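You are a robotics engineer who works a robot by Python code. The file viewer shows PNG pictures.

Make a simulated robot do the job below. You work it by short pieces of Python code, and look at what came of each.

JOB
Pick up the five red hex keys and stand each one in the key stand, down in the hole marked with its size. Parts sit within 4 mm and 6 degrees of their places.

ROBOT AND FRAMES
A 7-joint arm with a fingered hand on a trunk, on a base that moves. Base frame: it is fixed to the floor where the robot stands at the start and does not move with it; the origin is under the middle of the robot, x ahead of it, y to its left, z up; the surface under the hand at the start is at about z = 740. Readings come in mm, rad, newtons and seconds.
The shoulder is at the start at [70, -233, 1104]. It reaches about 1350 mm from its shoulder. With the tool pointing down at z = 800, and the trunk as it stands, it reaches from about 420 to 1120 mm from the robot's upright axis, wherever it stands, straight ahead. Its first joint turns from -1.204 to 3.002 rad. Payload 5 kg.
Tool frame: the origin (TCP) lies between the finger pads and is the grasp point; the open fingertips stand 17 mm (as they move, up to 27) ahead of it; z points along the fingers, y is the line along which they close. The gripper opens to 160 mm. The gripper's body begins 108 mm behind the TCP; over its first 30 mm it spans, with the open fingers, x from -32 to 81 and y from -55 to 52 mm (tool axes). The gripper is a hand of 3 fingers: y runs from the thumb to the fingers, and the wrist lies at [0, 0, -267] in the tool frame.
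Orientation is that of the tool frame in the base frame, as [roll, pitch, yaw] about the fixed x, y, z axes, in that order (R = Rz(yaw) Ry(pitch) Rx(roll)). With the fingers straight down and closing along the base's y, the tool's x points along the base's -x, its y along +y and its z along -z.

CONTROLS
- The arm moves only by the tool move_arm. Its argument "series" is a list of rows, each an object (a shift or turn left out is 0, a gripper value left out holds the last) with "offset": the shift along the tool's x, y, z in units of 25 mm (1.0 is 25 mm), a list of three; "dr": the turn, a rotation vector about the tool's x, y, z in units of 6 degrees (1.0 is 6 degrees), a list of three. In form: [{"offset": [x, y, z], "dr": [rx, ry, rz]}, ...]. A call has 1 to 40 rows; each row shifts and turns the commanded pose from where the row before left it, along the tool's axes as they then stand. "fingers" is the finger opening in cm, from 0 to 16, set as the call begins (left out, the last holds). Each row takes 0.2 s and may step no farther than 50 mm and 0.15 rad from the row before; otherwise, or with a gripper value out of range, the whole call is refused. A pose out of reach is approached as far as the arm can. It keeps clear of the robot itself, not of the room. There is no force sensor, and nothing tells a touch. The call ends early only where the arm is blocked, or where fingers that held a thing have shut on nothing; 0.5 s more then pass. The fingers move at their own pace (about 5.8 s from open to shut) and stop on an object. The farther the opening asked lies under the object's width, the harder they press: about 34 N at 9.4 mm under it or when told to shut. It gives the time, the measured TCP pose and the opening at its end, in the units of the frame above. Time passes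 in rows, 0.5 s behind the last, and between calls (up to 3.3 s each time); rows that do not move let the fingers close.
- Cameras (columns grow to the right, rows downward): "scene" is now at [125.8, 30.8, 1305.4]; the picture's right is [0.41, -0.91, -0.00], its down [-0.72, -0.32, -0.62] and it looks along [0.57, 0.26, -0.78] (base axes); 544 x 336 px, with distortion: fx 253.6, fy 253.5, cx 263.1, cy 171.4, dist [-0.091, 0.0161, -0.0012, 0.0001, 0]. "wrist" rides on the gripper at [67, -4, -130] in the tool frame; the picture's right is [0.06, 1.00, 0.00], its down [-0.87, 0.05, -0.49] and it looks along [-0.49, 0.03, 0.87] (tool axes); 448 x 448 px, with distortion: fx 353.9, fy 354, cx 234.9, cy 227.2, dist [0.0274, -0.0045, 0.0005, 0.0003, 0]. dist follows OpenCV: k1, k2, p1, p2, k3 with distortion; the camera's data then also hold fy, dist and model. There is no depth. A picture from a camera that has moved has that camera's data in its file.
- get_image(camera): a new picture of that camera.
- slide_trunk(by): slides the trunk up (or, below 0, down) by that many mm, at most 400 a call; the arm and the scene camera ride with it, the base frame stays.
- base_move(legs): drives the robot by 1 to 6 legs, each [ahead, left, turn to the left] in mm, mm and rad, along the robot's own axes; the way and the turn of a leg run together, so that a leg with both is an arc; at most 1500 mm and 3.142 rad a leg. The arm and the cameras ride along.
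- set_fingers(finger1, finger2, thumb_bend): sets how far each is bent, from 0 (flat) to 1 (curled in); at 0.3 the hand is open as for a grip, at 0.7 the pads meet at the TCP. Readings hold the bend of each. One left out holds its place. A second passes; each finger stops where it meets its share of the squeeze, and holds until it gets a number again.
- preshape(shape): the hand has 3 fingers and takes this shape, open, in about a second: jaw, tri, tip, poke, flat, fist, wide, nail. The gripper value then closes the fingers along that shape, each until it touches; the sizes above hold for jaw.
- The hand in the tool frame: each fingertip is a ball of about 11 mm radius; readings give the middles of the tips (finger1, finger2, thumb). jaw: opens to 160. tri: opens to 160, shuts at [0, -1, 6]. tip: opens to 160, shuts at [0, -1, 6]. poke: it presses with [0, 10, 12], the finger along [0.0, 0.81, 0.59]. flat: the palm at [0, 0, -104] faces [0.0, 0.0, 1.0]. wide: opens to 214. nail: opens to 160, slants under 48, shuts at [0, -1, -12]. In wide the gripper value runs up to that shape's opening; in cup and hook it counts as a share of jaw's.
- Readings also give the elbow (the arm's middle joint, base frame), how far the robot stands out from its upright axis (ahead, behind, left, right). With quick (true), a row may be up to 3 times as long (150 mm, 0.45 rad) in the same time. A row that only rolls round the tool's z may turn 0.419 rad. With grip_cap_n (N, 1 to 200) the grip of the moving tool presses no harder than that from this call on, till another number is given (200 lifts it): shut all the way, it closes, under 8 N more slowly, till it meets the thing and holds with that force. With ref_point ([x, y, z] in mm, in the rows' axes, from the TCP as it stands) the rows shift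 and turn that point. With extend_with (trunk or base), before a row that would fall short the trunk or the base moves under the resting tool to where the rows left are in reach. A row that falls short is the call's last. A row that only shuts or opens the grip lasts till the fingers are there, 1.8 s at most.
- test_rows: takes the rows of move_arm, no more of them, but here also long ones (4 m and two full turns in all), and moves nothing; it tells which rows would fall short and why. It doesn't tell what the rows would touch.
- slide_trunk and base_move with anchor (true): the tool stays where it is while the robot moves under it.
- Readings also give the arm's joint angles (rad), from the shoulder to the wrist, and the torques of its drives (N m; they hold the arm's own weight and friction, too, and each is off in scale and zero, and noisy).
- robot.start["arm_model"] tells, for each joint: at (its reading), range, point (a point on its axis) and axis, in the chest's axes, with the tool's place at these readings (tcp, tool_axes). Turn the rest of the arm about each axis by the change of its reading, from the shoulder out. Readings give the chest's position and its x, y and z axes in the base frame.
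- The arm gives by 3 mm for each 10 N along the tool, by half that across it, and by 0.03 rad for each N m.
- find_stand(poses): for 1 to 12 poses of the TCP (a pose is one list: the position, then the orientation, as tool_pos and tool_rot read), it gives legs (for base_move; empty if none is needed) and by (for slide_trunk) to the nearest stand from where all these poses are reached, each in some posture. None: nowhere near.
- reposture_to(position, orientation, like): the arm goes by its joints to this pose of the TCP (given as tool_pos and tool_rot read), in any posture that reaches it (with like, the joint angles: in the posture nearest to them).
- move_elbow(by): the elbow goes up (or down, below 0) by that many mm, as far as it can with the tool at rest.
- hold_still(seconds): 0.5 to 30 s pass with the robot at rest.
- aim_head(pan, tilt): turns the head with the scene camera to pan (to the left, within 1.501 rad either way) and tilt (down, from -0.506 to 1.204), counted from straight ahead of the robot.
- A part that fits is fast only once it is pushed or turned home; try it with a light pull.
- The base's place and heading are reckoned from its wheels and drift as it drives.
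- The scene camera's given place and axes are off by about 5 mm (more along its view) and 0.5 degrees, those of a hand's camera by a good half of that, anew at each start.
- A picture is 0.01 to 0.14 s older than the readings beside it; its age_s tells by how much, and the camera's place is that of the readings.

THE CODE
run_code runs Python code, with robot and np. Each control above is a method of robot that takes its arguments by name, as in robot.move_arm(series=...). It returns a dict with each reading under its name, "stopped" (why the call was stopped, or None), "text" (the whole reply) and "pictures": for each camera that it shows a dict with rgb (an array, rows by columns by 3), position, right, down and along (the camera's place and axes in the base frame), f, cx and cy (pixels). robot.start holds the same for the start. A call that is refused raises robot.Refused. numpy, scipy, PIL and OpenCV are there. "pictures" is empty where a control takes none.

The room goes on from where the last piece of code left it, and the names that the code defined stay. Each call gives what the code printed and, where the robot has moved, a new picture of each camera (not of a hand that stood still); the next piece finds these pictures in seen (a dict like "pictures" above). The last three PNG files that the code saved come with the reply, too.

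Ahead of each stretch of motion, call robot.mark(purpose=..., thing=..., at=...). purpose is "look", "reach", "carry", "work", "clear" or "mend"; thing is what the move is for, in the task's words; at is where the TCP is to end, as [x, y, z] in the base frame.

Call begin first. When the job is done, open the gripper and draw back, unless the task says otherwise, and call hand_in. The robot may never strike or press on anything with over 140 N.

Request:
begin()

```text
The code runs in /workdir/runs/start0.
time_s: 0.0
tool_pos: [408.6, 252.8, 1091.7]
tool_rot: [-3.141, 0.0, -3.141]
grip_width: 159.8
shape: jaw
bend: [0.3, 0.3, 0.3]
fingertips: [[14.9, 89.9, 6.7], [-15.8, 90.3, 7.3], [0.4, -91.5, 5.3]]
joint angles: [2.222, -0.045, -1.367, 1.932, -1.461, 0.66, 2.086]
joint torques: [32.98, 18.64, 17.98, -5.31, 0.64, -0.23, -0.27]
elbow: [508.6, -173.3, 1448.8]
trunk travel left (down, up): [-494.0, 446.0]
robot x, y, heading: [-2.3, -2.7, -0.003]
stands out: [616.0, 280.0, 355.0, 306.0]
chest position: [3.6, -1.0, 1103.6]
chest axes: [[1.0, 0.0, -0.0036], [0.0, 1.0, 0.0008], [0.0036, -0.0008, 1.0]]
head pan, tilt: [0.421, 0.897]
at 0 s; pictures: scene, wrist
```

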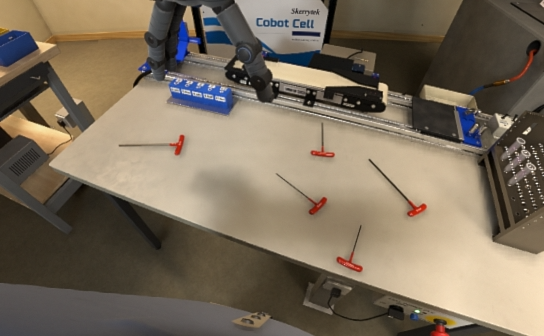

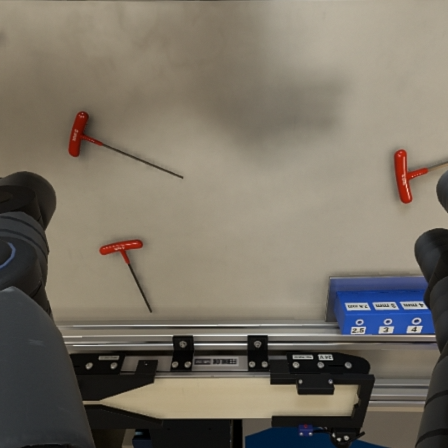

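```python
import numpy as np, cv2
from PIL import Image
st=robot.start
print(st.keys())
for k,v in st.items():
    if k not in('pictures','text'): print(k,v)
for c,p in st['pictures'].items():
    print(c,{k:(v if k!='rgb' else v.shape) for k,v in p.items()})
def up(img,name,s=3,box=None):
    if box: img=img[box[1]:box[3],box[0]:box[2]]
    Image.fromarray(cv2.resize(np.ascontiguousarray(img),None,fx=s,fy=s,interpolation=cv2.INTER_CUBIC)).save(name)
up(st['pictures']['scene']['rgb'],'s.png',3)
up(st['pictures']['wrist']['rgb'],'w.png',3)
```

```text
dict_keys(['stopped', 'text', 'time_s', 'tool_pos', 'tool_rot', 'grip_width', 'shape', 'bend', 'fingertips', 'joint angles', 'joint torques', 'elbow', 'trunk travel left (down, up)', 'robot x, y, heading', 'stands out', 'chest position', 'chest axes', 'head pan, tilt', 'pictures', 'arm_model'])
stopped None
time_s 0.0
tool_pos [408.6, 252.8, 1091.7]
tool_rot [-3.141, 0.0, -3.141]
grip_width 159.8
shape jaw
bend [0.3, 0.3, 0.3]
fingertips [[14.9, 89.9, 6.7], [-15.8, 90.3, 7.3], [0.4, -91.5, 5.3]]
joint angles [2.222, -0.045, -1.367, 1.932, -1.461, 0.66, 2.086]
joint torques [32.98, 18.64, 17.98, -5.31, 0.64, -0.23, -0.27]
elbow [508.6, -173.3, 1448.8]
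trunk travel left (down, up) [-494.0, 446.0]
robot x, y, heading [-2.3, -2.7, -0.003]
stands out [616.0, 280.0, 355.0, 306.0]
chest position [3.6, -1.0, 1103.6]
chest axes [[1.0, 0.0, -0.0036], [0.0, 1.0, 0.0008], [0.0036, -0.0008, 1.0]]
head pan, tilt [0.421, 0.897]
arm_model {'at': [2.22215, -0.04538, -1.36572, 1.93278, -1.46014, 0.65921, 2.08532], 'range': [[-1.15192, 2.96706], [-0.40143, 2.56563], [-2.56563, 2.56563], [0.03491, 2.51327], [-1.46608, 1.46608], [-2.00713, 2.00713], [-3.00197, 3.00197]], 'point': [[66.0, -144.4, 0.9], [66.0, -232.4, 1.0], [199.5, -224.6, 103.5], [505.0, -169.7, 347.7], [348.6, 226.0, 332.5], [399.3, 254.4, 258.3], [399.6, 254.3, 203.3]], 'axis': [[0.0, -1.0, 0.0008], [0.6091, -0.0006, -0.7931], [0.7923, 0.0459, 0.6084], [-0.589, -0.2028, 0.7823], [0.6845, 0.3894, 0.6163], [-0.492, 0.8706, -0.0036], [0.006, -0.0008, -1.0]], 'slides': [False, False, False, False, False, False, False], 'tcp': [400.9, 254.2, -8.4], 'tool_axes': [[-1.0, 0.0002, -0.006], [0.0002, 1.0, -0.0008], [0.006, -0.0008, -1.0]]}
scene {'position': array([ 125.8,   30.8, 1305.4]), 'right': array([ 0.4082, -0.9129, -0.0022]), 'down': array([-0.716 , -0.3187, -0.6211]), 'along': array([ 0.5663,  0.2551, -0.7837]), 'f': 253.6, 'cx': 263.1, 'cy': 171.4, 'fy': 253.5, 'dist': array([-0.091 ,  0.0161, -0.0012,  0.0001,  0.    ]), 'model': 'radial', 'age_s': 0.046, 'rgb': (336, 544, 3)}
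wrist {'position': array([ 343.5,  249.1, 1222.5]), 'right': array([-6.29e-02,  9.98e-01,  7.00e-04]), 'down': array([0.8699, 0.0545, 0.4902]), 'along': array([ 0.4892,  0.0315, -0.8716]), 'f': 353.9, 'cx': 234.9, 'cy': 227.2, 'fy': 354.0, 'dist': array([ 0.0274, -0.0045,  0.0005,  0.0003,  0.    ]), 'model': 'radial', 'age_s': 0.021, 'rgb': (448, 448, 3)}
at 0 s; pictures: s.png, w.png
```

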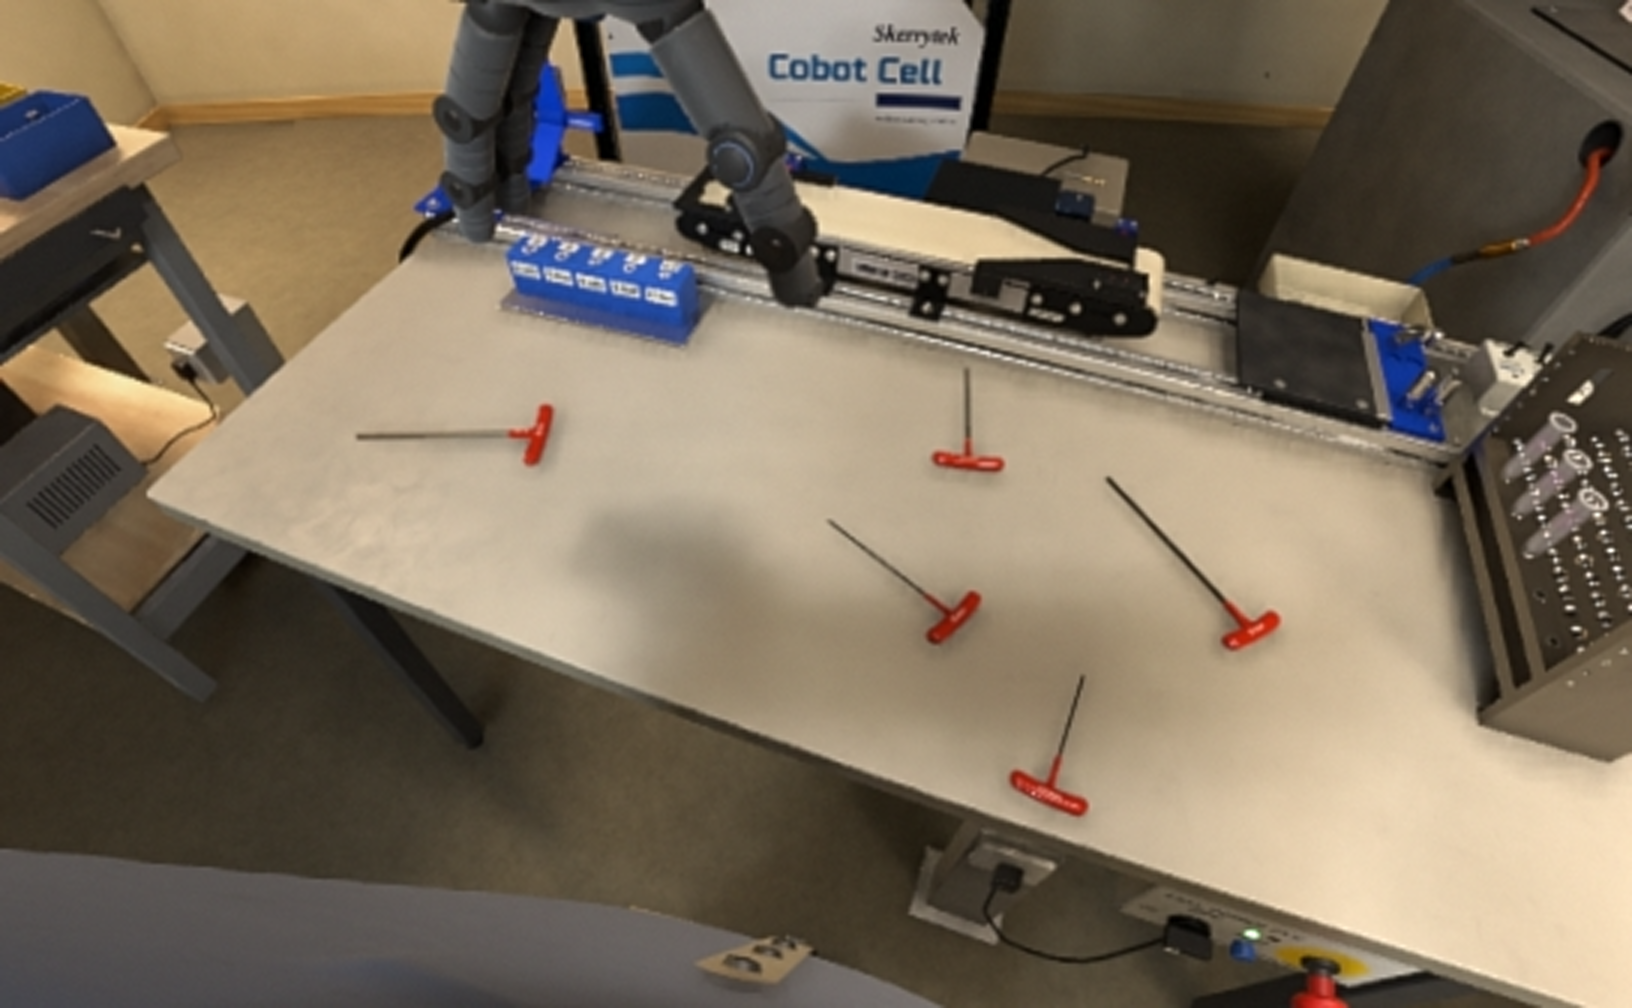

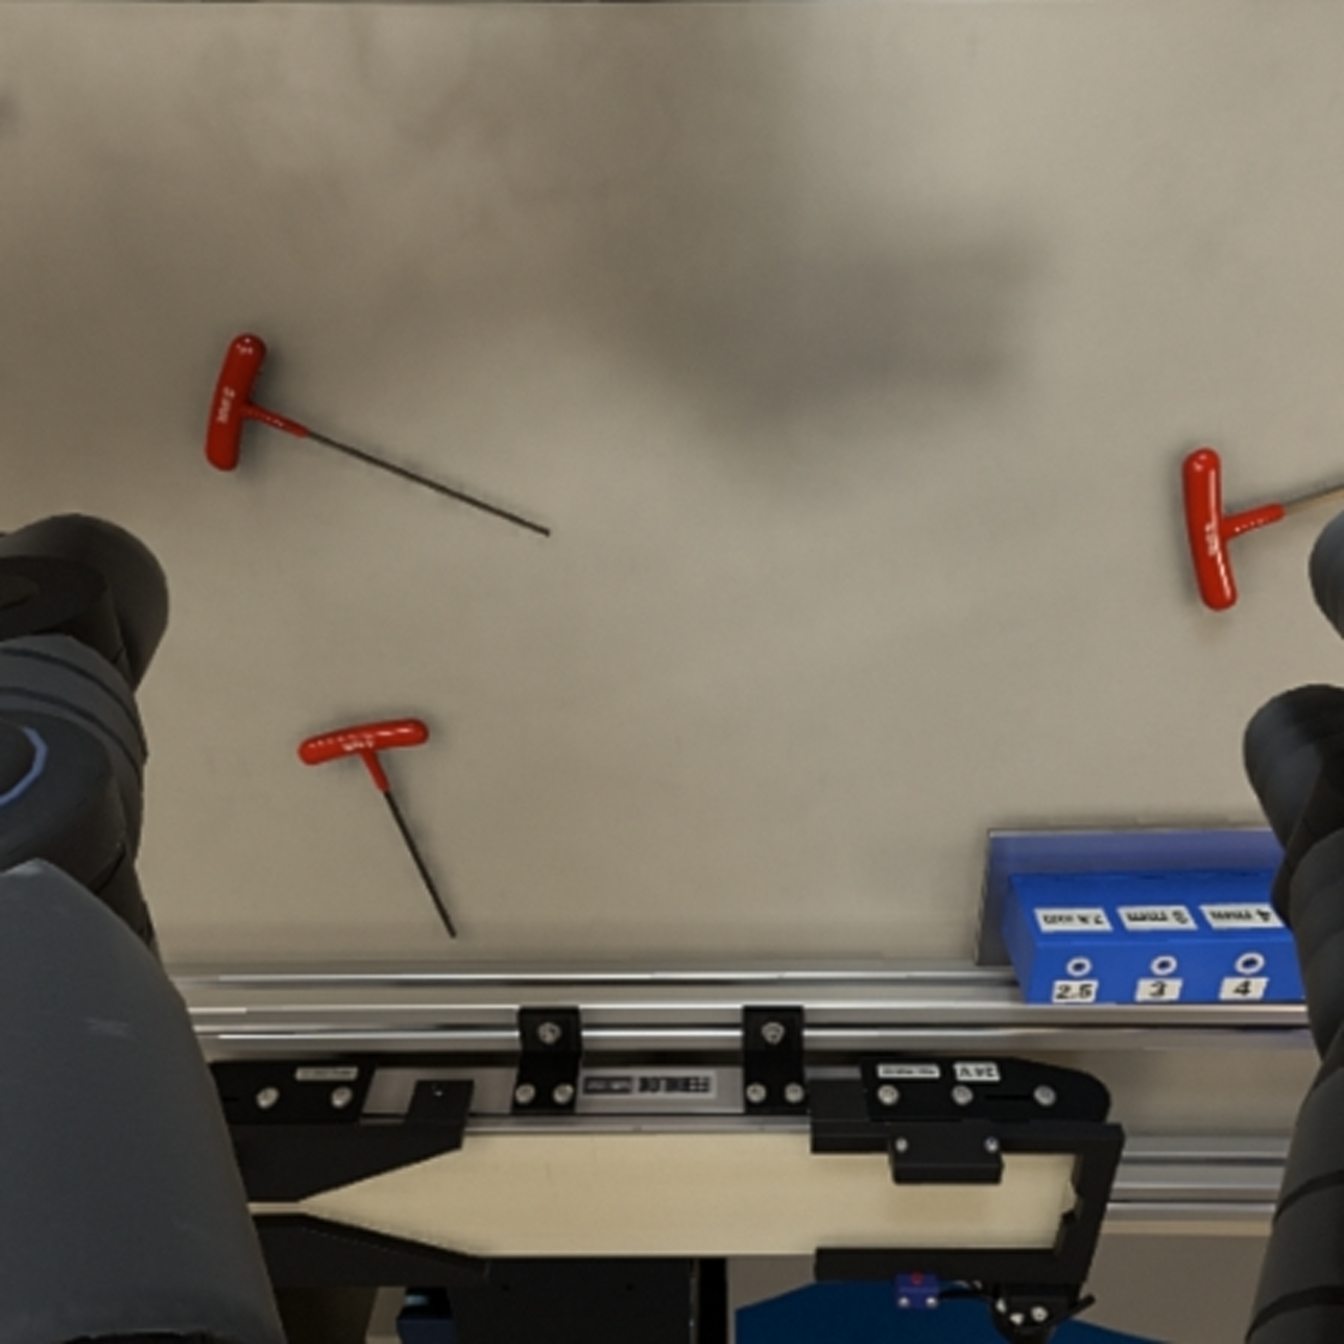

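```python
from scipy.spatial.transform import Rotation as Rot
np.set_printoptions(precision=2,suppress=True,linewidth=160)
def Kof(p): return np.array([[p['f'],0,p['cx']],[0,p.get('fy',p['f']),p['cy']],[0,0,1.]])
def Rof(p): return np.array([p['right'],p['down'],p['along']]).T
def ray(p,uv):
    n=cv2.undistortPoints(np.array([[uv]],float),Kof(p),np.array(p['dist'],float)).ravel()
    d=Rof(p)@np.array([n[0],n[1],1.]); return np.array(p['position'],float),d/np.linalg.norm(d)
def onz(p,uv,z):
    o,d=ray(p,uv); return o+d*(z-o[2])/d[2]
def proj(p,X):
    X=np.atleast_2d(np.array(X,float)); c=(X-p['position'])@Rof(p)
    uv,_=cv2.projectPoints(c,np.zeros(3),np.zeros(3),Kof(p),np.array(p['dist'],float)); return uv.reshape(-1,2).squeeze()
def tri(obs):
    A=np.zeros((3,3));b=np.zeros(3)
    rs=[ray(p,uv) for p,uv in obs]
    for o,d in rs:
        M=np.eye(3)-np.outer(d,d);A+=M;b+=M@o
    X=np.linalg.solve(A,b)
    return X,[round(float(np.linalg.norm(np.cross(X-o,d))),2) for o,d in rs]
S0=st['pictures']['scene'];W0=st['pictures']['wrist']
def f3(u,v,s=3): return ((u+.5)/s-.5,(v+.5)/s-.5)
pairs={'B tip':((829,520),(550,533)),'C tip':((967,369),(454,936)),'B h':((955,618),(234,403)),'C h':((968,462),(363,739)),'A h':((540,434),(1207,530)),'base corner':((685,345),(990,830)),'hole2.5':((664,276),(1078,966))}
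for k,(a,b) in pairs.items():
    print(k,*tri([(S0,f3(*a)),(W0,f3(*b))]),onz(S0,f3(*a),742),onz(W0,f3(*b),742))
keys={'A':((540,434),(357,437),(546,405),(531,464)),'B':((955,618),(829,520),(977,593),(930,641)),'C':((968,462),(967,369),(933,458),(1004,465)),'D':((1252,631),(1108,478),(1280,616),(1223,646)),'E':((1048,793),(1083,676),(1010,776),(1088,809))}
for k,(h,t,e1,e2) in keys.items():
    H=onz(S0,f3(*h),747);T=onz(S0,f3(*t),742);E1=onz(S0,f3(*e1),747);E2=onz(S0,f3(*e2),747)
    print(k,H,T,'len',np.linalg.norm(H-T),'hl',np.linalg.norm(E1-E2),'dir',np.degrees(np.arctan2(*(T-H)[1::-1])))
up(S0['rgb'],'s.png',12,(155,65,245,125))
up(W0['rgb'],'w.png',8,(320,260,448,350))
im=W0['rgb']
Image.fromarray(np.hstack([cv2.resize(im[y-32:y+32,x-32:x+32],None,fx=8,fy=8,interpolation=cv2.INTER_CUBIC) for x,y in[(80,134),(121,248),(403,176)]])).save('k.png')
```

```text
B tip [541.99 182.62 736.22] [4.87, 4.87] [542.45 178.59 742.  ] [535.54 186.57 742.  ]
C tip [813.14 121.57 729.79] [4.62, 4.62] [805.06 118.32 742.  ] [795.84 127.3  742.  ]
B h [486.66  41.22 737.84] [3.61, 3.61] [487.54  39.15 742.  ] [482.47  45.68 742.  ]
C h [667.33  81.23 736.65] [4.58, 4.58] [667.78  78.84 742.  ] [659.03  86.12 742.  ]
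A h [511.67 488.19 757.87] [4.44, 4.44] [525.29 497.43 742.  ] [514.71 500.16 742.  ]
base corner [697.11 424.8  750.98] [6.43, 6.43] [712.79 428.12 742.  ] [697.95 431.79 742.  ]
hole2.5 [745.35 471.2  800.73] [4.59, 4.59] [823.22 520.78 742.  ] [795.95 504.43 742.  ]
A [521.75 493.29 747.  ] [441.88 679.16 742.  ] len 202.35915212972483 hl 85.38843592679916 dir 113.25232710228285
B [484.33  39.07 747.  ] [542.45 178.59 742.  ] len 151.22240769554634 hl 66.04215574903465 dir 67.38636464572313
C [662.97  78.42 747.  ] [805.06 118.32 742.  ] len 147.66297634421989 hl 70.7014523502853 dir 15.685795142375811
D [ 574.39 -202.98  747.  ] [704.91 -56.24 742.  ] len 196.45374309953155 hl 69.05900971084574 dir 48.34541589398457
E [367.3  -68.49 747.  ] [476.6  -74.24 742.  ] len 109.57430673940169 hl 59.81156679682523 dir -3.010724488345288
at 0 s; pictures: s.png, w.png, k.png
```

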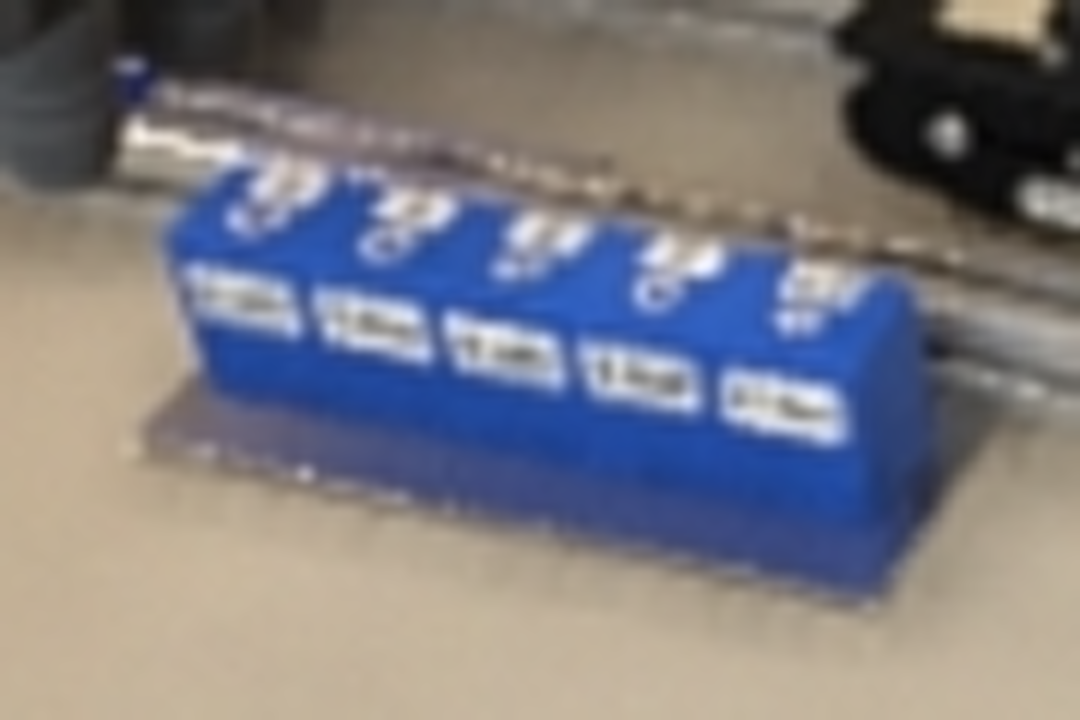

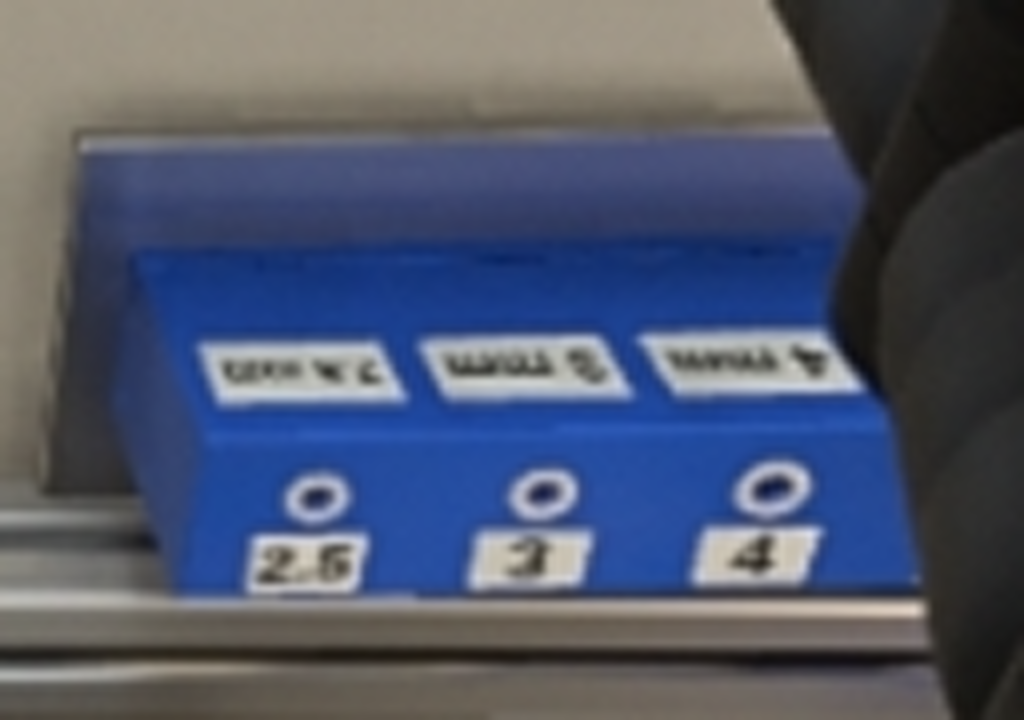

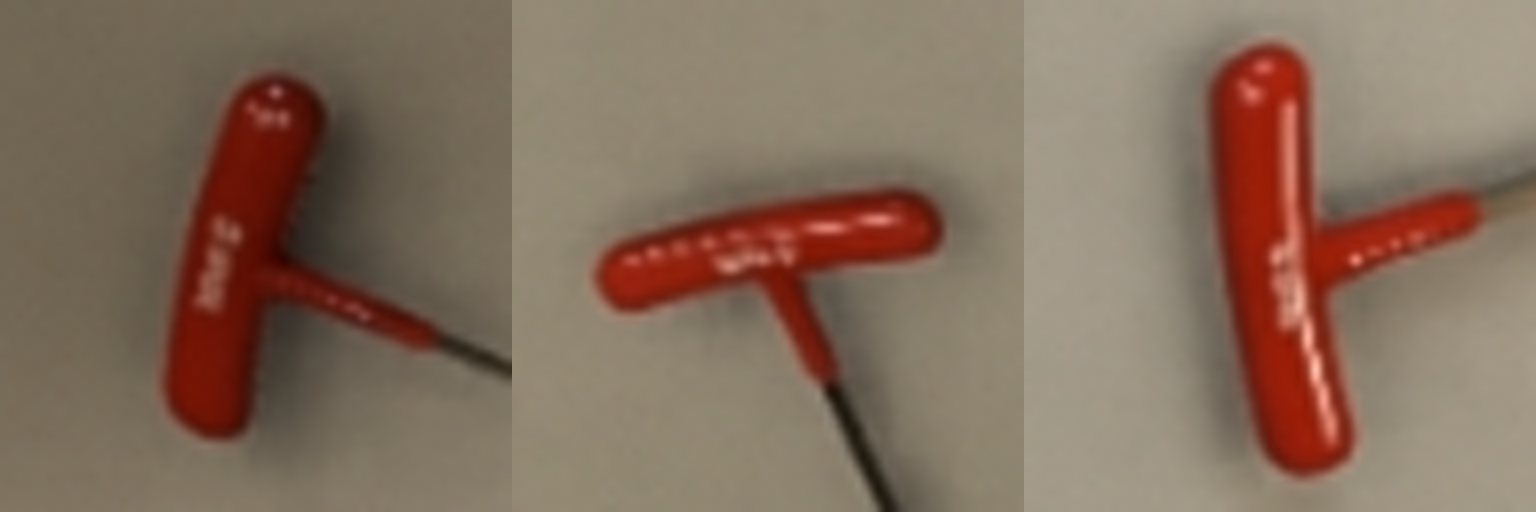

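```python
from scipy.optimize import least_squares
AM=st['arm_model']
q0=np.array(AM['at']);QR=np.array(AM['range']);AP=np.array(AM['point']);AX=np.array(AM['axis']);AX/=np.linalg.norm(AX,axis=1)[:,None]
CP=np.array(st['chest position']);CR=np.array(st['chest axes']).T
def fk(q,pts=False):
    R=np.eye(3);t=np.zeros(3);P=[]
    for i in range(7):
        P.append(CP+CR@(R@AP[i]+t))
        Ri=Rot.from_rotvec(AX[i]*(q[i]-q0[i])).as_matrix()
        t=t+R@(AP[i]-Ri@AP[i]);R=R@Ri
    p=CP+CR@(R@np.array(AM['tcp'])+t);Rt=CR@R@np.array(AM['tool_axes']).T
    return (p,Rt,np.array(P)) if pts else (p,Rt)
def ik(p,R,qs,w=3.,mid=0.):
    qs=np.clip(qs,QR[:,0]+.021,QR[:,1]-.021)
    def f(q):
        a,b=fk(q);return np.r_[a-p,300*Rot.from_matrix(b@R.T).as_rotvec(),w*(q-qs),mid*((q-QR.mean(1))/(QR[:,1]-QR[:,0])*2)**3]
    r=least_squares(f,qs,bounds=(QR[:,0]+.02,QR[:,1]-.02));return r.x,np.linalg.norm(r.fun[:6])
def Rpick(h,tilt=0):
    h=np.radians(h);a=np.radians(tilt);d=np.array([np.cos(h),np.sin(h),0]);dn=np.array([0,0,-1.])
    z=dn*np.cos(a)+d*np.sin(a);x=-(d*np.cos(a)-dn*np.sin(a));return np.array([x,np.cross(z,x),z]).T
def Rins(psi,tilt=0):
    h=np.radians(psi);a=np.radians(tilt);d=np.array([np.cos(h),np.sin(h),0]);u=np.array([0,0,1.])
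    z=d*np.cos(a)-u*np.sin(a);x=u*np.cos(a)+d*np.sin(a);return np.array([x,np.cross(z,x),z]).T
print(fk(q0,True))
rng=np.random.default_rng(0)
T={'A':([518,495,768],Rpick(113)),'B':([484,42,768],Rpick(67)),'C':([660,82,768],Rpick(16)),'D':([572,-200,768],Rpick(48)),'E':([365,-65,768],Rpick(-3)),
 'i6':([745,595,1010],Rins(90,4)),'i6d':([745,595,950],Rins(90,4)),'i25':([745,451,855],Rins(90,4))}
for k,(p,R) in T.items():
    print(k)
    sols=[]
    for j in range(10):
        q,e=ik(np.array(p,float),R,q0 if j==0 else rng.uniform(QR[:,0],QR[:,1]),w=0.01,mid=2)
        if e<1 and not any(np.abs(q-s).max()<.2 for s in sols): sols.append(q);print('  ',j,q,fk(q,True)[2][3])
```

```text
(array([ 404.47,  253.21, 1093.96]), array([[-1.,  0.,  0.],
       [ 0.,  1.,  0.],
       [-0., -0., -1.]]), array([[  69.6 , -145.4 , 1104.15],
       [  69.6 , -233.4 , 1104.18],
       [ 203.47, -225.68, 1206.2 ],
       [ 509.85, -170.98, 1449.35],
       [ 353.4 ,  224.73, 1435.03],
       [ 403.83,  253.19, 1360.67],
       [ 403.93,  253.14, 1305.66]]))
A
B
   0 [ 2.02  0.22 -1.99  2.3  -1.05  0.13  0.85] [ 575.94 -321.81 1333.68]
C
   0 [ 1.98  0.18 -2.05  1.89 -1.07  0.26  1.4 ] [ 588.34 -300.68 1312.15]
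D
   0 [ 2.05  0.73 -2.13  2.29 -1.17  0.12  0.65] [ 470.45 -583.23 1288.05]
E
i6
   0 [ 1.09 -0.16 -0.97  1.34 -0.65 -0.    2.53] [ 568.2  -115.81  870.8 ]
   2 [ 1.78 -0.12 -2.06  1.36  0.42  0.09 -2.84] [ 615.15 -135.73 1202.72]
i6d
   0 [ 1.03 -0.15 -1.    1.32 -0.62  0.03  2.46] [ 553.17 -120.31  839.1 ]
   2 [ 1.71 -0.13 -2.1   1.33  0.46  0.09 -2.89] [ 619.49 -127.86 1162.14]
i25
   0 [ 0.84  0.05 -0.9   1.5  -0.72  0.06  2.36] [ 503.98 -234.34  746.11]
   6 [ 1.69  0.03 -2.3   1.51  0.66  0.08 -2.98] [ 630.62 -220.63 1148.57]
at 0 s; pictures: none, as the robot has not moved
```

```python
def ikz(p,R,qs,ez,lim=True):
    lo,hi=(QR[:,0]+.02,QR[:,1]-.02) if lim else (QR[:,0]-2,QR[:,1]+2)
    qs=np.clip(qs,lo+.001,hi-.001)
    def f(q):
        a,b,P=fk(q,True);return np.r_[a-p,300*Rot.from_matrix(b@R.T).as_rotvec(),.05*(P[3][2]-ez),.01*(q-qs)]
    r=least_squares(f,qs,bounds=(lo,hi));return r.x,np.linalg.norm(r.fun[:6])
for k,(p,R) in T.items():
    print(k);q=q0
    for ez in ([1450,1350,1250,1150,1050] if k[0]!='i' else [1100,1050,1000,950,900]):
        q,e=ikz(np.array(p,float),R,q,ez,False);print('  ',q,round(e,1),fk(q,True)[2][3],'OK' if ((q>QR[:,0])&(q<QR[:,1])).all() else '')
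def RR(r): return Rot.from_euler('xyz',r['tool_rot']).as_matrix()
def row(p0,R0,p1,R1):
    return {'offset':[float(v) for v in R0.T@(np.array(p1)-p0)/25],'dr':[float(v) for v in np.degrees(Rot.from_matrix(R0.T@R1).as_rotvec())/6]}
for k in 'ABCDE':
    r=robot.test_rows(series=[row(np.array(st['tool_pos']),RR(st),*T[k])]);print(k,r['text'])
```

```text
A
   [ 2.5  -0.77 -2.39  1.45 -0.    0.73  0.62] 0.1 [ 322.04  176.56 1395.82] 
   [ 2.2  -0.61 -2.11  1.41 -0.7   0.63  0.19] 0.0 [ 438.64  113.35 1350.  ] 
   [ 1.91 -0.52 -1.85  1.32 -1.2   0.39 -0.09] 0.0 [ 514.44   79.21 1250.  ] 
   [ 1.67 -0.5  -1.62  1.24 -1.51  0.11 -0.23] 0.0 [ 541.98   69.3  1150.  ] 
   [ 1.44 -0.52 -1.36  1.16 -1.78 -0.21 -0.28] 0.0 [ 534.93   78.7  1050.  ] 
B
   [ 2.28  0.06 -2.27  2.31 -0.67  0.17  0.9 ] 0.0 [ 513.69 -240.25 1450.  ] OK
   [ 2.06  0.2  -2.03  2.31 -1.    0.13  0.86] 0.0 [ 569.56 -313.88 1350.  ] OK
   [ 1.86  0.27 -1.81  2.3  -1.27  0.1   0.84] 0.0 [ 600.55 -350.44 1250.  ] OK
   [ 1.66  0.3  -1.6   2.29 -1.52  0.06  0.82] 0.0 [ 615.46 -363.08 1150.  ] 
   [ 1.46  0.28 -1.39  2.28 -1.76  0.02  0.81] 0.0 [ 616.54 -355.07 1050.  ] 
C
   [ 2.29 -0.06 -2.48  1.93 -0.49  0.41  1.6 ] 0.0 [ 509.81 -174.4  1450.  ] OK
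   [ 2.06  0.14 -2.15  1.9  -0.95  0.31  1.44] 0.0 [ 573.96 -278.81 1350.  ] OK
   [ 1.86  0.23 -1.88  1.88 -1.25  0.19  1.36] 0.0 [ 605.48 -325.28 1250.  ] OK
   [ 1.66  0.26 -1.63  1.85 -1.51  0.07  1.31] 0.0 [ 620.02 -342.11 1150.  ] 
   [ 1.46  0.25 -1.37  1.82 -1.76 -0.06  1.29] 0.0 [ 620.79 -334.09 1050.  ] 
D
   [ 2.37  0.44 -2.64  2.3  -0.66  0.17  0.7 ] 0.0 [ 452.84 -457.87 1450.  ] 
   [ 2.18  0.65 -2.33  2.29 -1.    0.14  0.66] 0.0 [ 464.76 -550.07 1350.  ] OK
   [ 1.95  0.76 -2.01  2.28 -1.27  0.1   0.64] 0.0 [ 473.48 -597.38 1250.  ] OK
   [ 1.69  0.81 -1.66  2.27 -1.52  0.06  0.62] 0.0 [ 480.11 -615.83 1150.  ] 
   [ 1.42  0.8  -1.31  2.26 -1.76  0.02  0.61] 0.0 [ 484.98 -609.43 1050.  ] 
E
   [ 2.28  0.18 -2.27  2.64 -0.72 -0.04  2.24] 0.0 [ 507.94 -304.98 1450.  ] 
   [ 2.07  0.31 -2.03  2.65 -1.02 -0.01  2.27] 0.0 [ 555.85 -374.8  1350.  ] 
   [ 1.86  0.38 -1.8   2.65 -1.28  0.03  2.3 ] 0.0 [ 583.84 -409.94 1250.  ] 
   [ 1.66  0.41 -1.57  2.66 -1.51  0.07  2.31] 0.0 [ 598.23 -421.35 1150.  ] 
   [ 1.45  0.39 -1.35  2.67 -1.75  0.11  2.31] 0.0 [ 600.74 -411.83 1050.  ] 
i6
   [ 1.57 -0.04 -1.73  1.38  0.09  0.15  3.17] 0.0 [ 629.18 -172.3  1100.  ] 
   [ 1.47 -0.03 -1.58  1.38 -0.06  0.15  3.04] 0.0 [ 627.02 -176.59 1050.  ] 
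   [ 1.37 -0.04 -1.42  1.37 -0.22  0.14  2.91] 0.0 [ 619.46 -172.71 1000.  ] OK
   [ 1.27 -0.07 -1.26  1.36 -0.37  0.11  2.77] 0.0 [ 606.01 -159.99  950.  ] OK
   [ 1.16 -0.11 -1.09  1.35 -0.54  0.05  2.63] 0.0 [ 585.16 -136.44  900.  ] OK
i6d
   [ 1.58 -0.07 -1.89  1.35  0.25  0.14  3.22] 0.0 [ 627.34 -157.35 1100.  ] 
   [ 1.48 -0.05 -1.73  1.35  0.09  0.16  3.08] 0.0 [ 626.33 -170.11 1050.  ] 
   [ 1.38 -0.04 -1.57  1.35 -0.07  0.16  2.94] 0.0 [ 619.63 -174.26 1000.  ] OK
   [ 1.28 -0.05 -1.41  1.35 -0.23  0.15  2.81] 0.0 [ 607.25 -169.77  950.  ] OK
   [ 1.17 -0.08 -1.24  1.34 -0.39  0.11  2.66] 0.0 [ 588.39 -155.55  900.  ] OK
i25
   [ 1.6   0.1  -2.13  1.52  0.49  0.14  3.18] 0.0 [ 631.95 -258.53 1100.  ] 
   [ 1.5   0.15 -1.96  1.54  0.32  0.18  3.07] 0.0 [ 627.51 -285.22 1050.  ] 
   [ 1.4   0.19 -1.8   1.54  0.16  0.2   2.96] 0.0 [ 618.54 -301.98 1000.  ] OK
   [ 1.3   0.2  -1.64  1.54  0.    0.21  2.85] 0.0 [ 605.58 -309.86  950.  ] OK
   [ 1.19  0.2  -1.48  1.54 -0.16  0.2   2.74] 0.0 [ 588.73 -308.97  900.  ] OK
A would fall short: row 1 (row 1: the arm would meet the robot's body; short by 150.0 mm and 0.698 rad; no clear posture reaches the last pose from here; it does with the base 0.0 mm ahead and 100.0 to the left; it does with the tool turned by [0.244, 0.105, 0.0] rad about the base axes; with extend_with the robot looks for a place from which the rows are in reach)
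fingertips at the last pose, as now bent (base frame): [[440.0, 447.0, 762.0], [428.0, 474.0, 762.0], [602.0, 531.0, 764.0]]
B every row is in reach
fingertips at the last pose, as now bent (base frame): [[394.0, 64.0, 762.0], [406.0, 92.0, 762.0], [567.0, 7.0, 764.0]]
C every row is in reach
fingertips at the last pose, as now bent (base frame): [[620.0, 165.0, 762.0], [648.0, 173.0, 762.0], [684.0, -6.0, 764.0]]
D every row is in reach
fingertips at the last pose, as now bent (base frame): [[494.0, -150.0, 762.0], [514.0, -128.0, 762.0], [639.0, -261.0, 764.0]]
E would fall short: row 1 (row 1: joint 4 at its end (1 is at the shoulder); short by 141.0 mm and 0.017 rad; the last pose is in reach with the trunk moved by 200.0 mm; with extend_with the robot looks for a place from which the rows are in reach)
fingertips at the last pose, as now bent (base frame): [[353.0, 26.0, 762.0], [383.0, 25.0, 762.0], [359.0, -156.0, 764.0]]
at 0 s; pictures: scene, wrist
```

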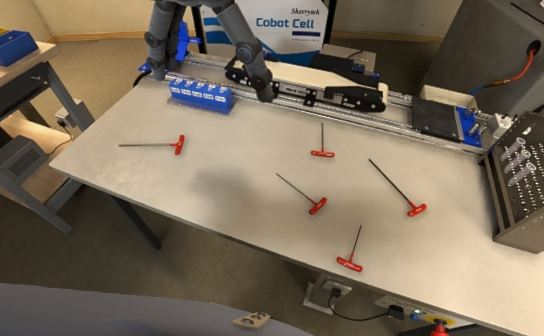

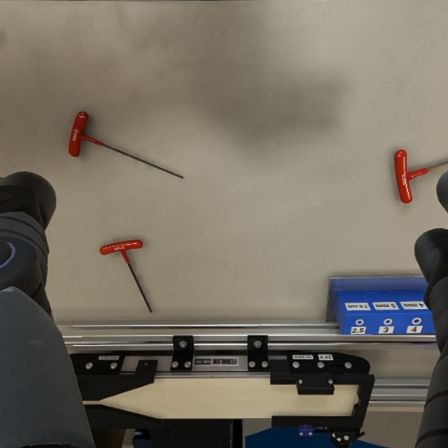

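```python
poses=[list(map(float,p))+list(map(float,Rot.from_matrix(R).as_euler('xyz'))) for p,R in T.values()]
print(robot.find_stand(poses=poses)['text'])
def margin(q): return np.minimum(q-QR[:,0],QR[:,1]-q)
def evalstand(bx,by,th,dz,verbose=False):
    Rb=Rot.from_euler('z',th).as_matrix();out=[]
    for k,(p,R) in T.items():
        p2=Rb.T@(np.array(p,float)-[bx,by,dz]);R2=Rb.T@R;best=(-9,None)
        q=q0 if k[0]!='i' else np.array([1.37,-0.04,-1.42,1.37,-0.22,0.14,2.91])
        for ez in ([1400,1350,1300,1250] if k[0]!='i' else [1050-dz,1000-dz,950-dz]):
            q,e=ikz(p2,R2,q,ez,False)
            if e<1 and margin(q).min()>best[0]: best=(margin(q).min(),q,ez+dz)
        out.append(best[0])
        if verbose: print(k,best)
    return np.array(out)
for s in [(-100,200,0,0),(-150,250,0,0),(-100,250,0,100),(-100,100,.2,0),(-150,100,.2,0),(-150,0,.3,0),(-100,300,-.1,0),(0,250,0,200),(-150,250,0,-100),(-180,300,0,0)]:
    print(s,evalstand(*s))
```

```text
legs: [[-75.0, 150.0, 0.0]]
by: 100.0
(-100, 200, 0, 0) [ 0.23  0.26  0.37  0.21 -0.01  0.24  0.22  0.2 ]
(-150, 250, 0, 0) [0.3  0.34 0.34 0.22 0.11 0.31 0.27 0.24]
(-100, 250, 0, 100) [0.26 0.28 0.29 0.06 0.06 0.47 0.47 0.47]
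(-100, 100, 0.2, 0) [ 0.26  0.21  0.36  0.2  -0.1   0.22  0.2   0.18]
(-150, 100, 0.2, 0) [0.25 0.32 0.35 0.21 0.   0.3  0.25 0.18]
(-150, 0, 0.3, 0) [0.22 0.33 0.35 0.2  0.   0.34 0.28 0.16]
(-100, 300, -0.1, 0) [0.3  0.31 0.37 0.21 0.08 0.25 0.24 0.24]
(0, 250, 0, 200) [ 0.08 -0.55 -0.52 -0.24 -0.34  0.59  0.62  0.69]
(-150, 250, 0, -100) [ 0.29  0.28  0.28  0.12  0.1   0.08  0.04 -0.  ]
(-180, 300, 0, 0) [0.38 0.32 0.28 0.22 0.2  0.37 0.32 0.27]
at 0 s; pictures: scene, wrist
```

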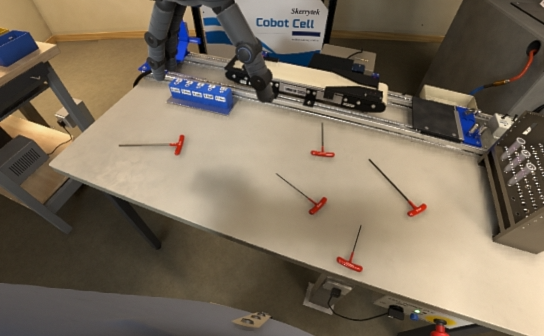

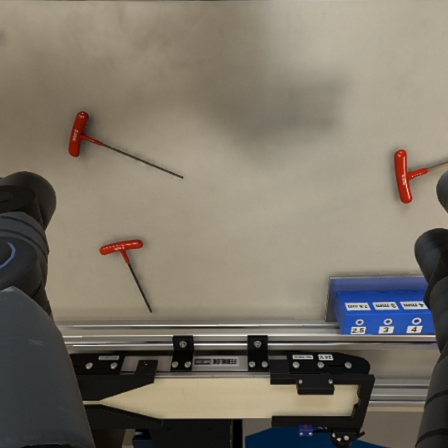

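```python
robot.mark(purpose='reach',thing='largest red hex key',at=[259,533,1092])
r=robot.base_move(legs=[[-150,280,0]]);print(r['text'])
LOG=[]
def snap(tag,cams=('wrist','scene')):
    d={'tag':tag}
    for c in cams:
        g=robot.get_image(camera=c);d[c]=g['pictures'][c];d['r']={k:v for k,v in g.items() if k!='pictures'}
    LOG.append(d);return d
s1=snap('base');print(s1['r'])
up(s1['wrist']['rgb'],'w.png',3);up(s1['scene']['rgb'],'s.png',3)
```

```text
time_s: 2.5
tool_pos: [254.4, 540.6, 1092.4]
tool_rot: [3.141, -0.001, -3.138]
grip_width: 159.9
shape: jaw
bend: [0.3, 0.3, 0.3]
fingertips: [[14.9, 89.6, 5.7], [-15.0, 90.4, 6.2], [0.4, -91.5, 5.3]]
joint angles: [2.222, -0.045, -1.365, 1.934, -1.459, 0.66, 2.086]
joint torques: [34.41, 18.04, 18.93, -4.67, 0.35, -0.13, -0.44]
elbow: [360.5, 120.1, 1449.1]
trunk travel left (down, up): [-494.0, 446.0]
robot x, y, heading: [-147.9, 283.9, 0.005]
stands out: [616.0, 280.0, 355.0, 306.0]
chest position: [-148.1, 285.4, 1104.3]
chest axes: [[1.0, 0.0039, -0.0034], [-0.0039, 1.0, 0.0005], [0.0034, -0.0005, 1.0]]
head pan, tilt: [0.421, 0.897]
{'stopped': None, 'text': 'taken', 'taken': ''}
at 2 s; pictures: scene, wrist, w.png, s.png
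```

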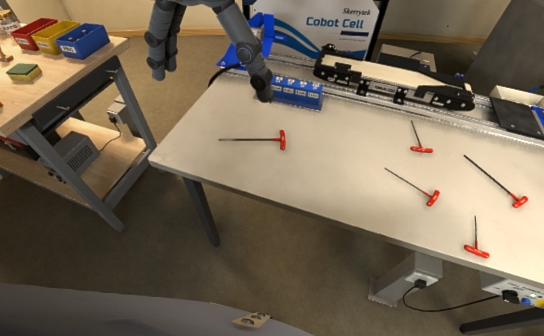

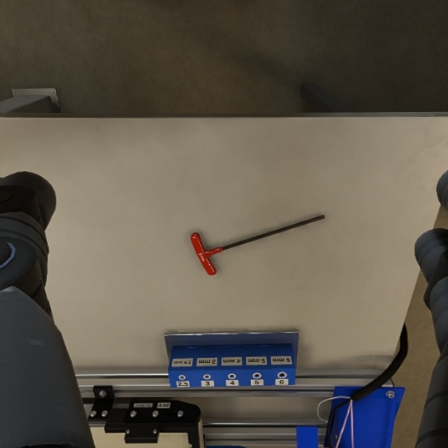

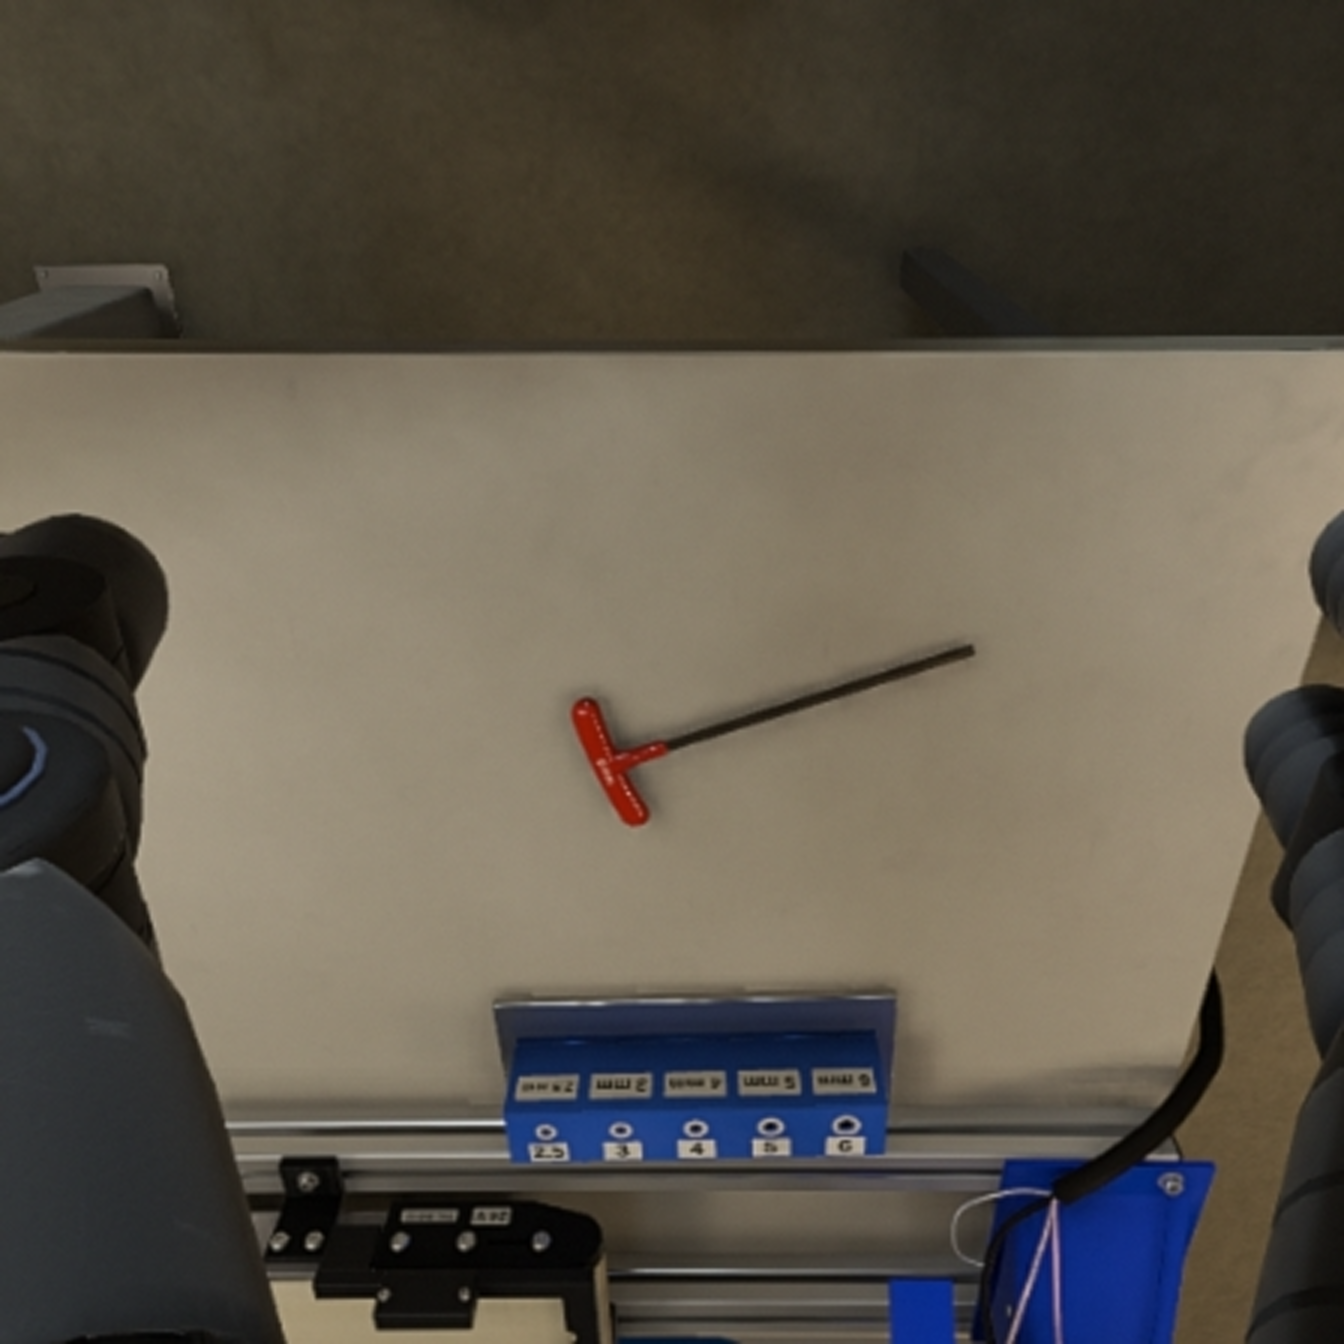

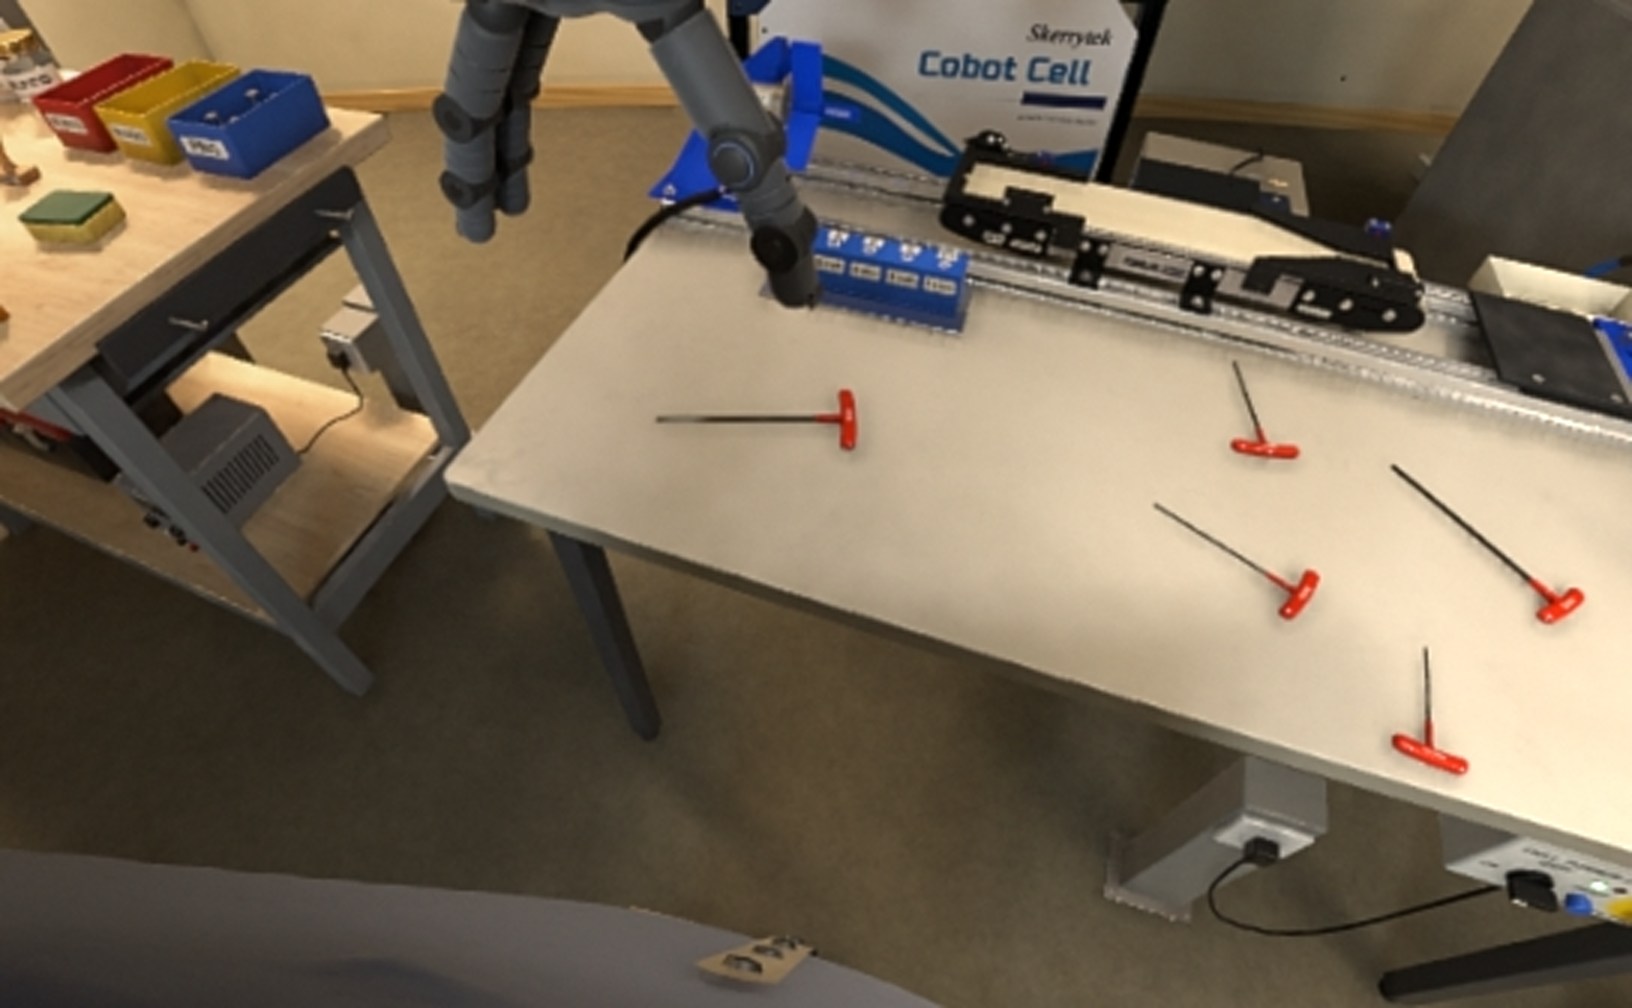

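```python
s1['r']=r; LAST=r
CP=np.array(r['chest position']);CR=np.array(r['chest axes']).T
W1=s1['wrist'];S1=s1['scene']
for k,a,b in [('hole2.5',(1078,966),(546,1132)),('hole3',(1163,965),(621,1130)),('hole4',(1249,963),(696,1128)),('corner',(990,830),(496,1001)),('A sleeve end',(1282,512),(666,748))]:
    print(k,*tri([(W0,f3(*a)),(W1,f3(*b))]))
E1=onz(W1,f3(585,710),748);E2=onz(W1,f3(636,813),748);Tp=onz(W1,f3(973,650),743);Se=onz(W1,f3(666,748),747)
print(E1,E2,(E1+E2)/2,Tp,np.degrees(np.arctan2(*(Tp-Se)[1::-1])))
CMD=[np.array(r['tool_pos']),RR(r)]
def ease(n):
    t=np.arange(1,n+1)/n
    return t if n<3 else .35*t+.65*(3*t**2-2*t**3)
def line(p1,R1,v=38,w=.115,n=None,start=None):
    p0,R0=start or CMD;p1=np.array(p1,float);rv=Rot.from_matrix(R0.T@R1).as_rotvec()
    n=n or max(1,int(np.ceil(max(np.linalg.norm(p1-p0)/min(v,37),np.linalg.norm(rv)/min(w,.11)))))
    return [(p0+(p1-p0)*s,R0@Rot.from_rotvec(rv*s).as_matrix()) for s in ease(n)]
def rows(path):
    out=[];p0,R0=CMD
    for p,R in path: out.append(row(p0,R0,p,R));p0,R0=p,R
    return out
def go(path,tag='',**kw):
    global LAST
    r=robot.move_arm(series=rows(path),**kw);LAST=r
    CMD[0],CMD[1]=path[-1][0].copy(),path[-1][1].copy()
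    print(tag,'t',r['time_s'],'stopped',r['stopped'],'pos',r['tool_pos'],'err',np.array(r['tool_pos'])-CMD[0],'rot err deg',np.degrees(Rot.from_matrix(RR(r)@CMD[1].T).as_rotvec()),'w',r['grip_width'])
    print('   q',r['joint angles'],'elbow',r['elbow'],'tips',r['fingertips'],'chest',r['chest position'],'tau',r['joint torques'])
    d=snap(tag);d['r']={k:v for k,v in r.items() if k!='pictures'};d['cmd']=(CMD[0].copy(),CMD[1].copy());return d
H=(E1+E2)/2
path=line([H[0],H[1],870],Rpick(113))
print(len(path),robot.test_rows(series=rows(path))['text'])
```

```text
hole2.5 [747.28 476.97 793.36] [0.24, 0.24]
hole3 [743.24 522.2  793.24] [0.44, 0.44]
hole4 [738.35 567.33 793.47] [0.43, 0.43]
corner [707.83 436.88 728.58] [0.01, 0.01]
A sleeve end [505.56 536.27 734.87] [0.61, 0.61]
[475.62 492.83 748.  ] [539.93 521.57 748.  ] [507.77 507.2  748.  ] [430.21 689.13 743.  ] 113.57677677442992
18 every row is in reach
fingertips at the last pose, as now bent (base frame): [[431.0, 458.0, 865.0], [419.0, 486.0, 865.0], [592.0, 543.0, 866.0]]
at 2 s; pictures: scene, wrist
```

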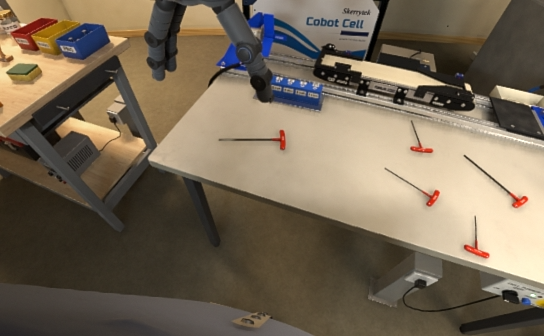

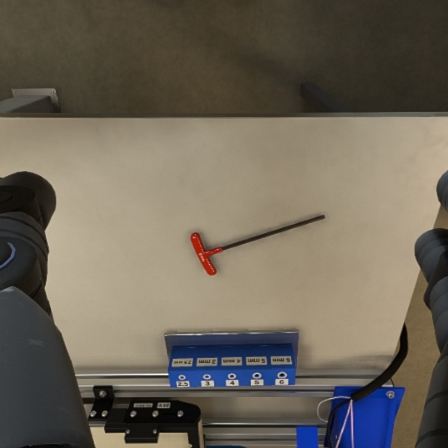

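```python
robot.mark(purpose='reach',thing='6 mm red hex key',at=[511,507,770])
a1=go(line([511,507,860],Rpick(113.5)),'a1',fingers=10.5)
up(a1['wrist']['rgb'],'w.png',3)
```

```text
a1 t 7.0 stopped None pos [512.6, 507.7, 859.0] err [ 1.6  0.7 -1. ] rot err deg [ 0.34 -0.07 -0.02] w 104.2
   q [2.203, -0.079, -2.103, 1.724, -0.894, 0.532, -0.155] elbow [380.5, 130.5, 1420.9] tips [[15.5, 63.1, 6.4], [-16.0, 63.0, 6.5], [-0.1, -65.3, 4.4]] chest [-147.0, 285.0, 1103.8] tau [45.5, 18.0, 16.01, -4.3, 0.4, -0.28, -0.38]
at 7 s; pictures: scene, wrist, w.png
```

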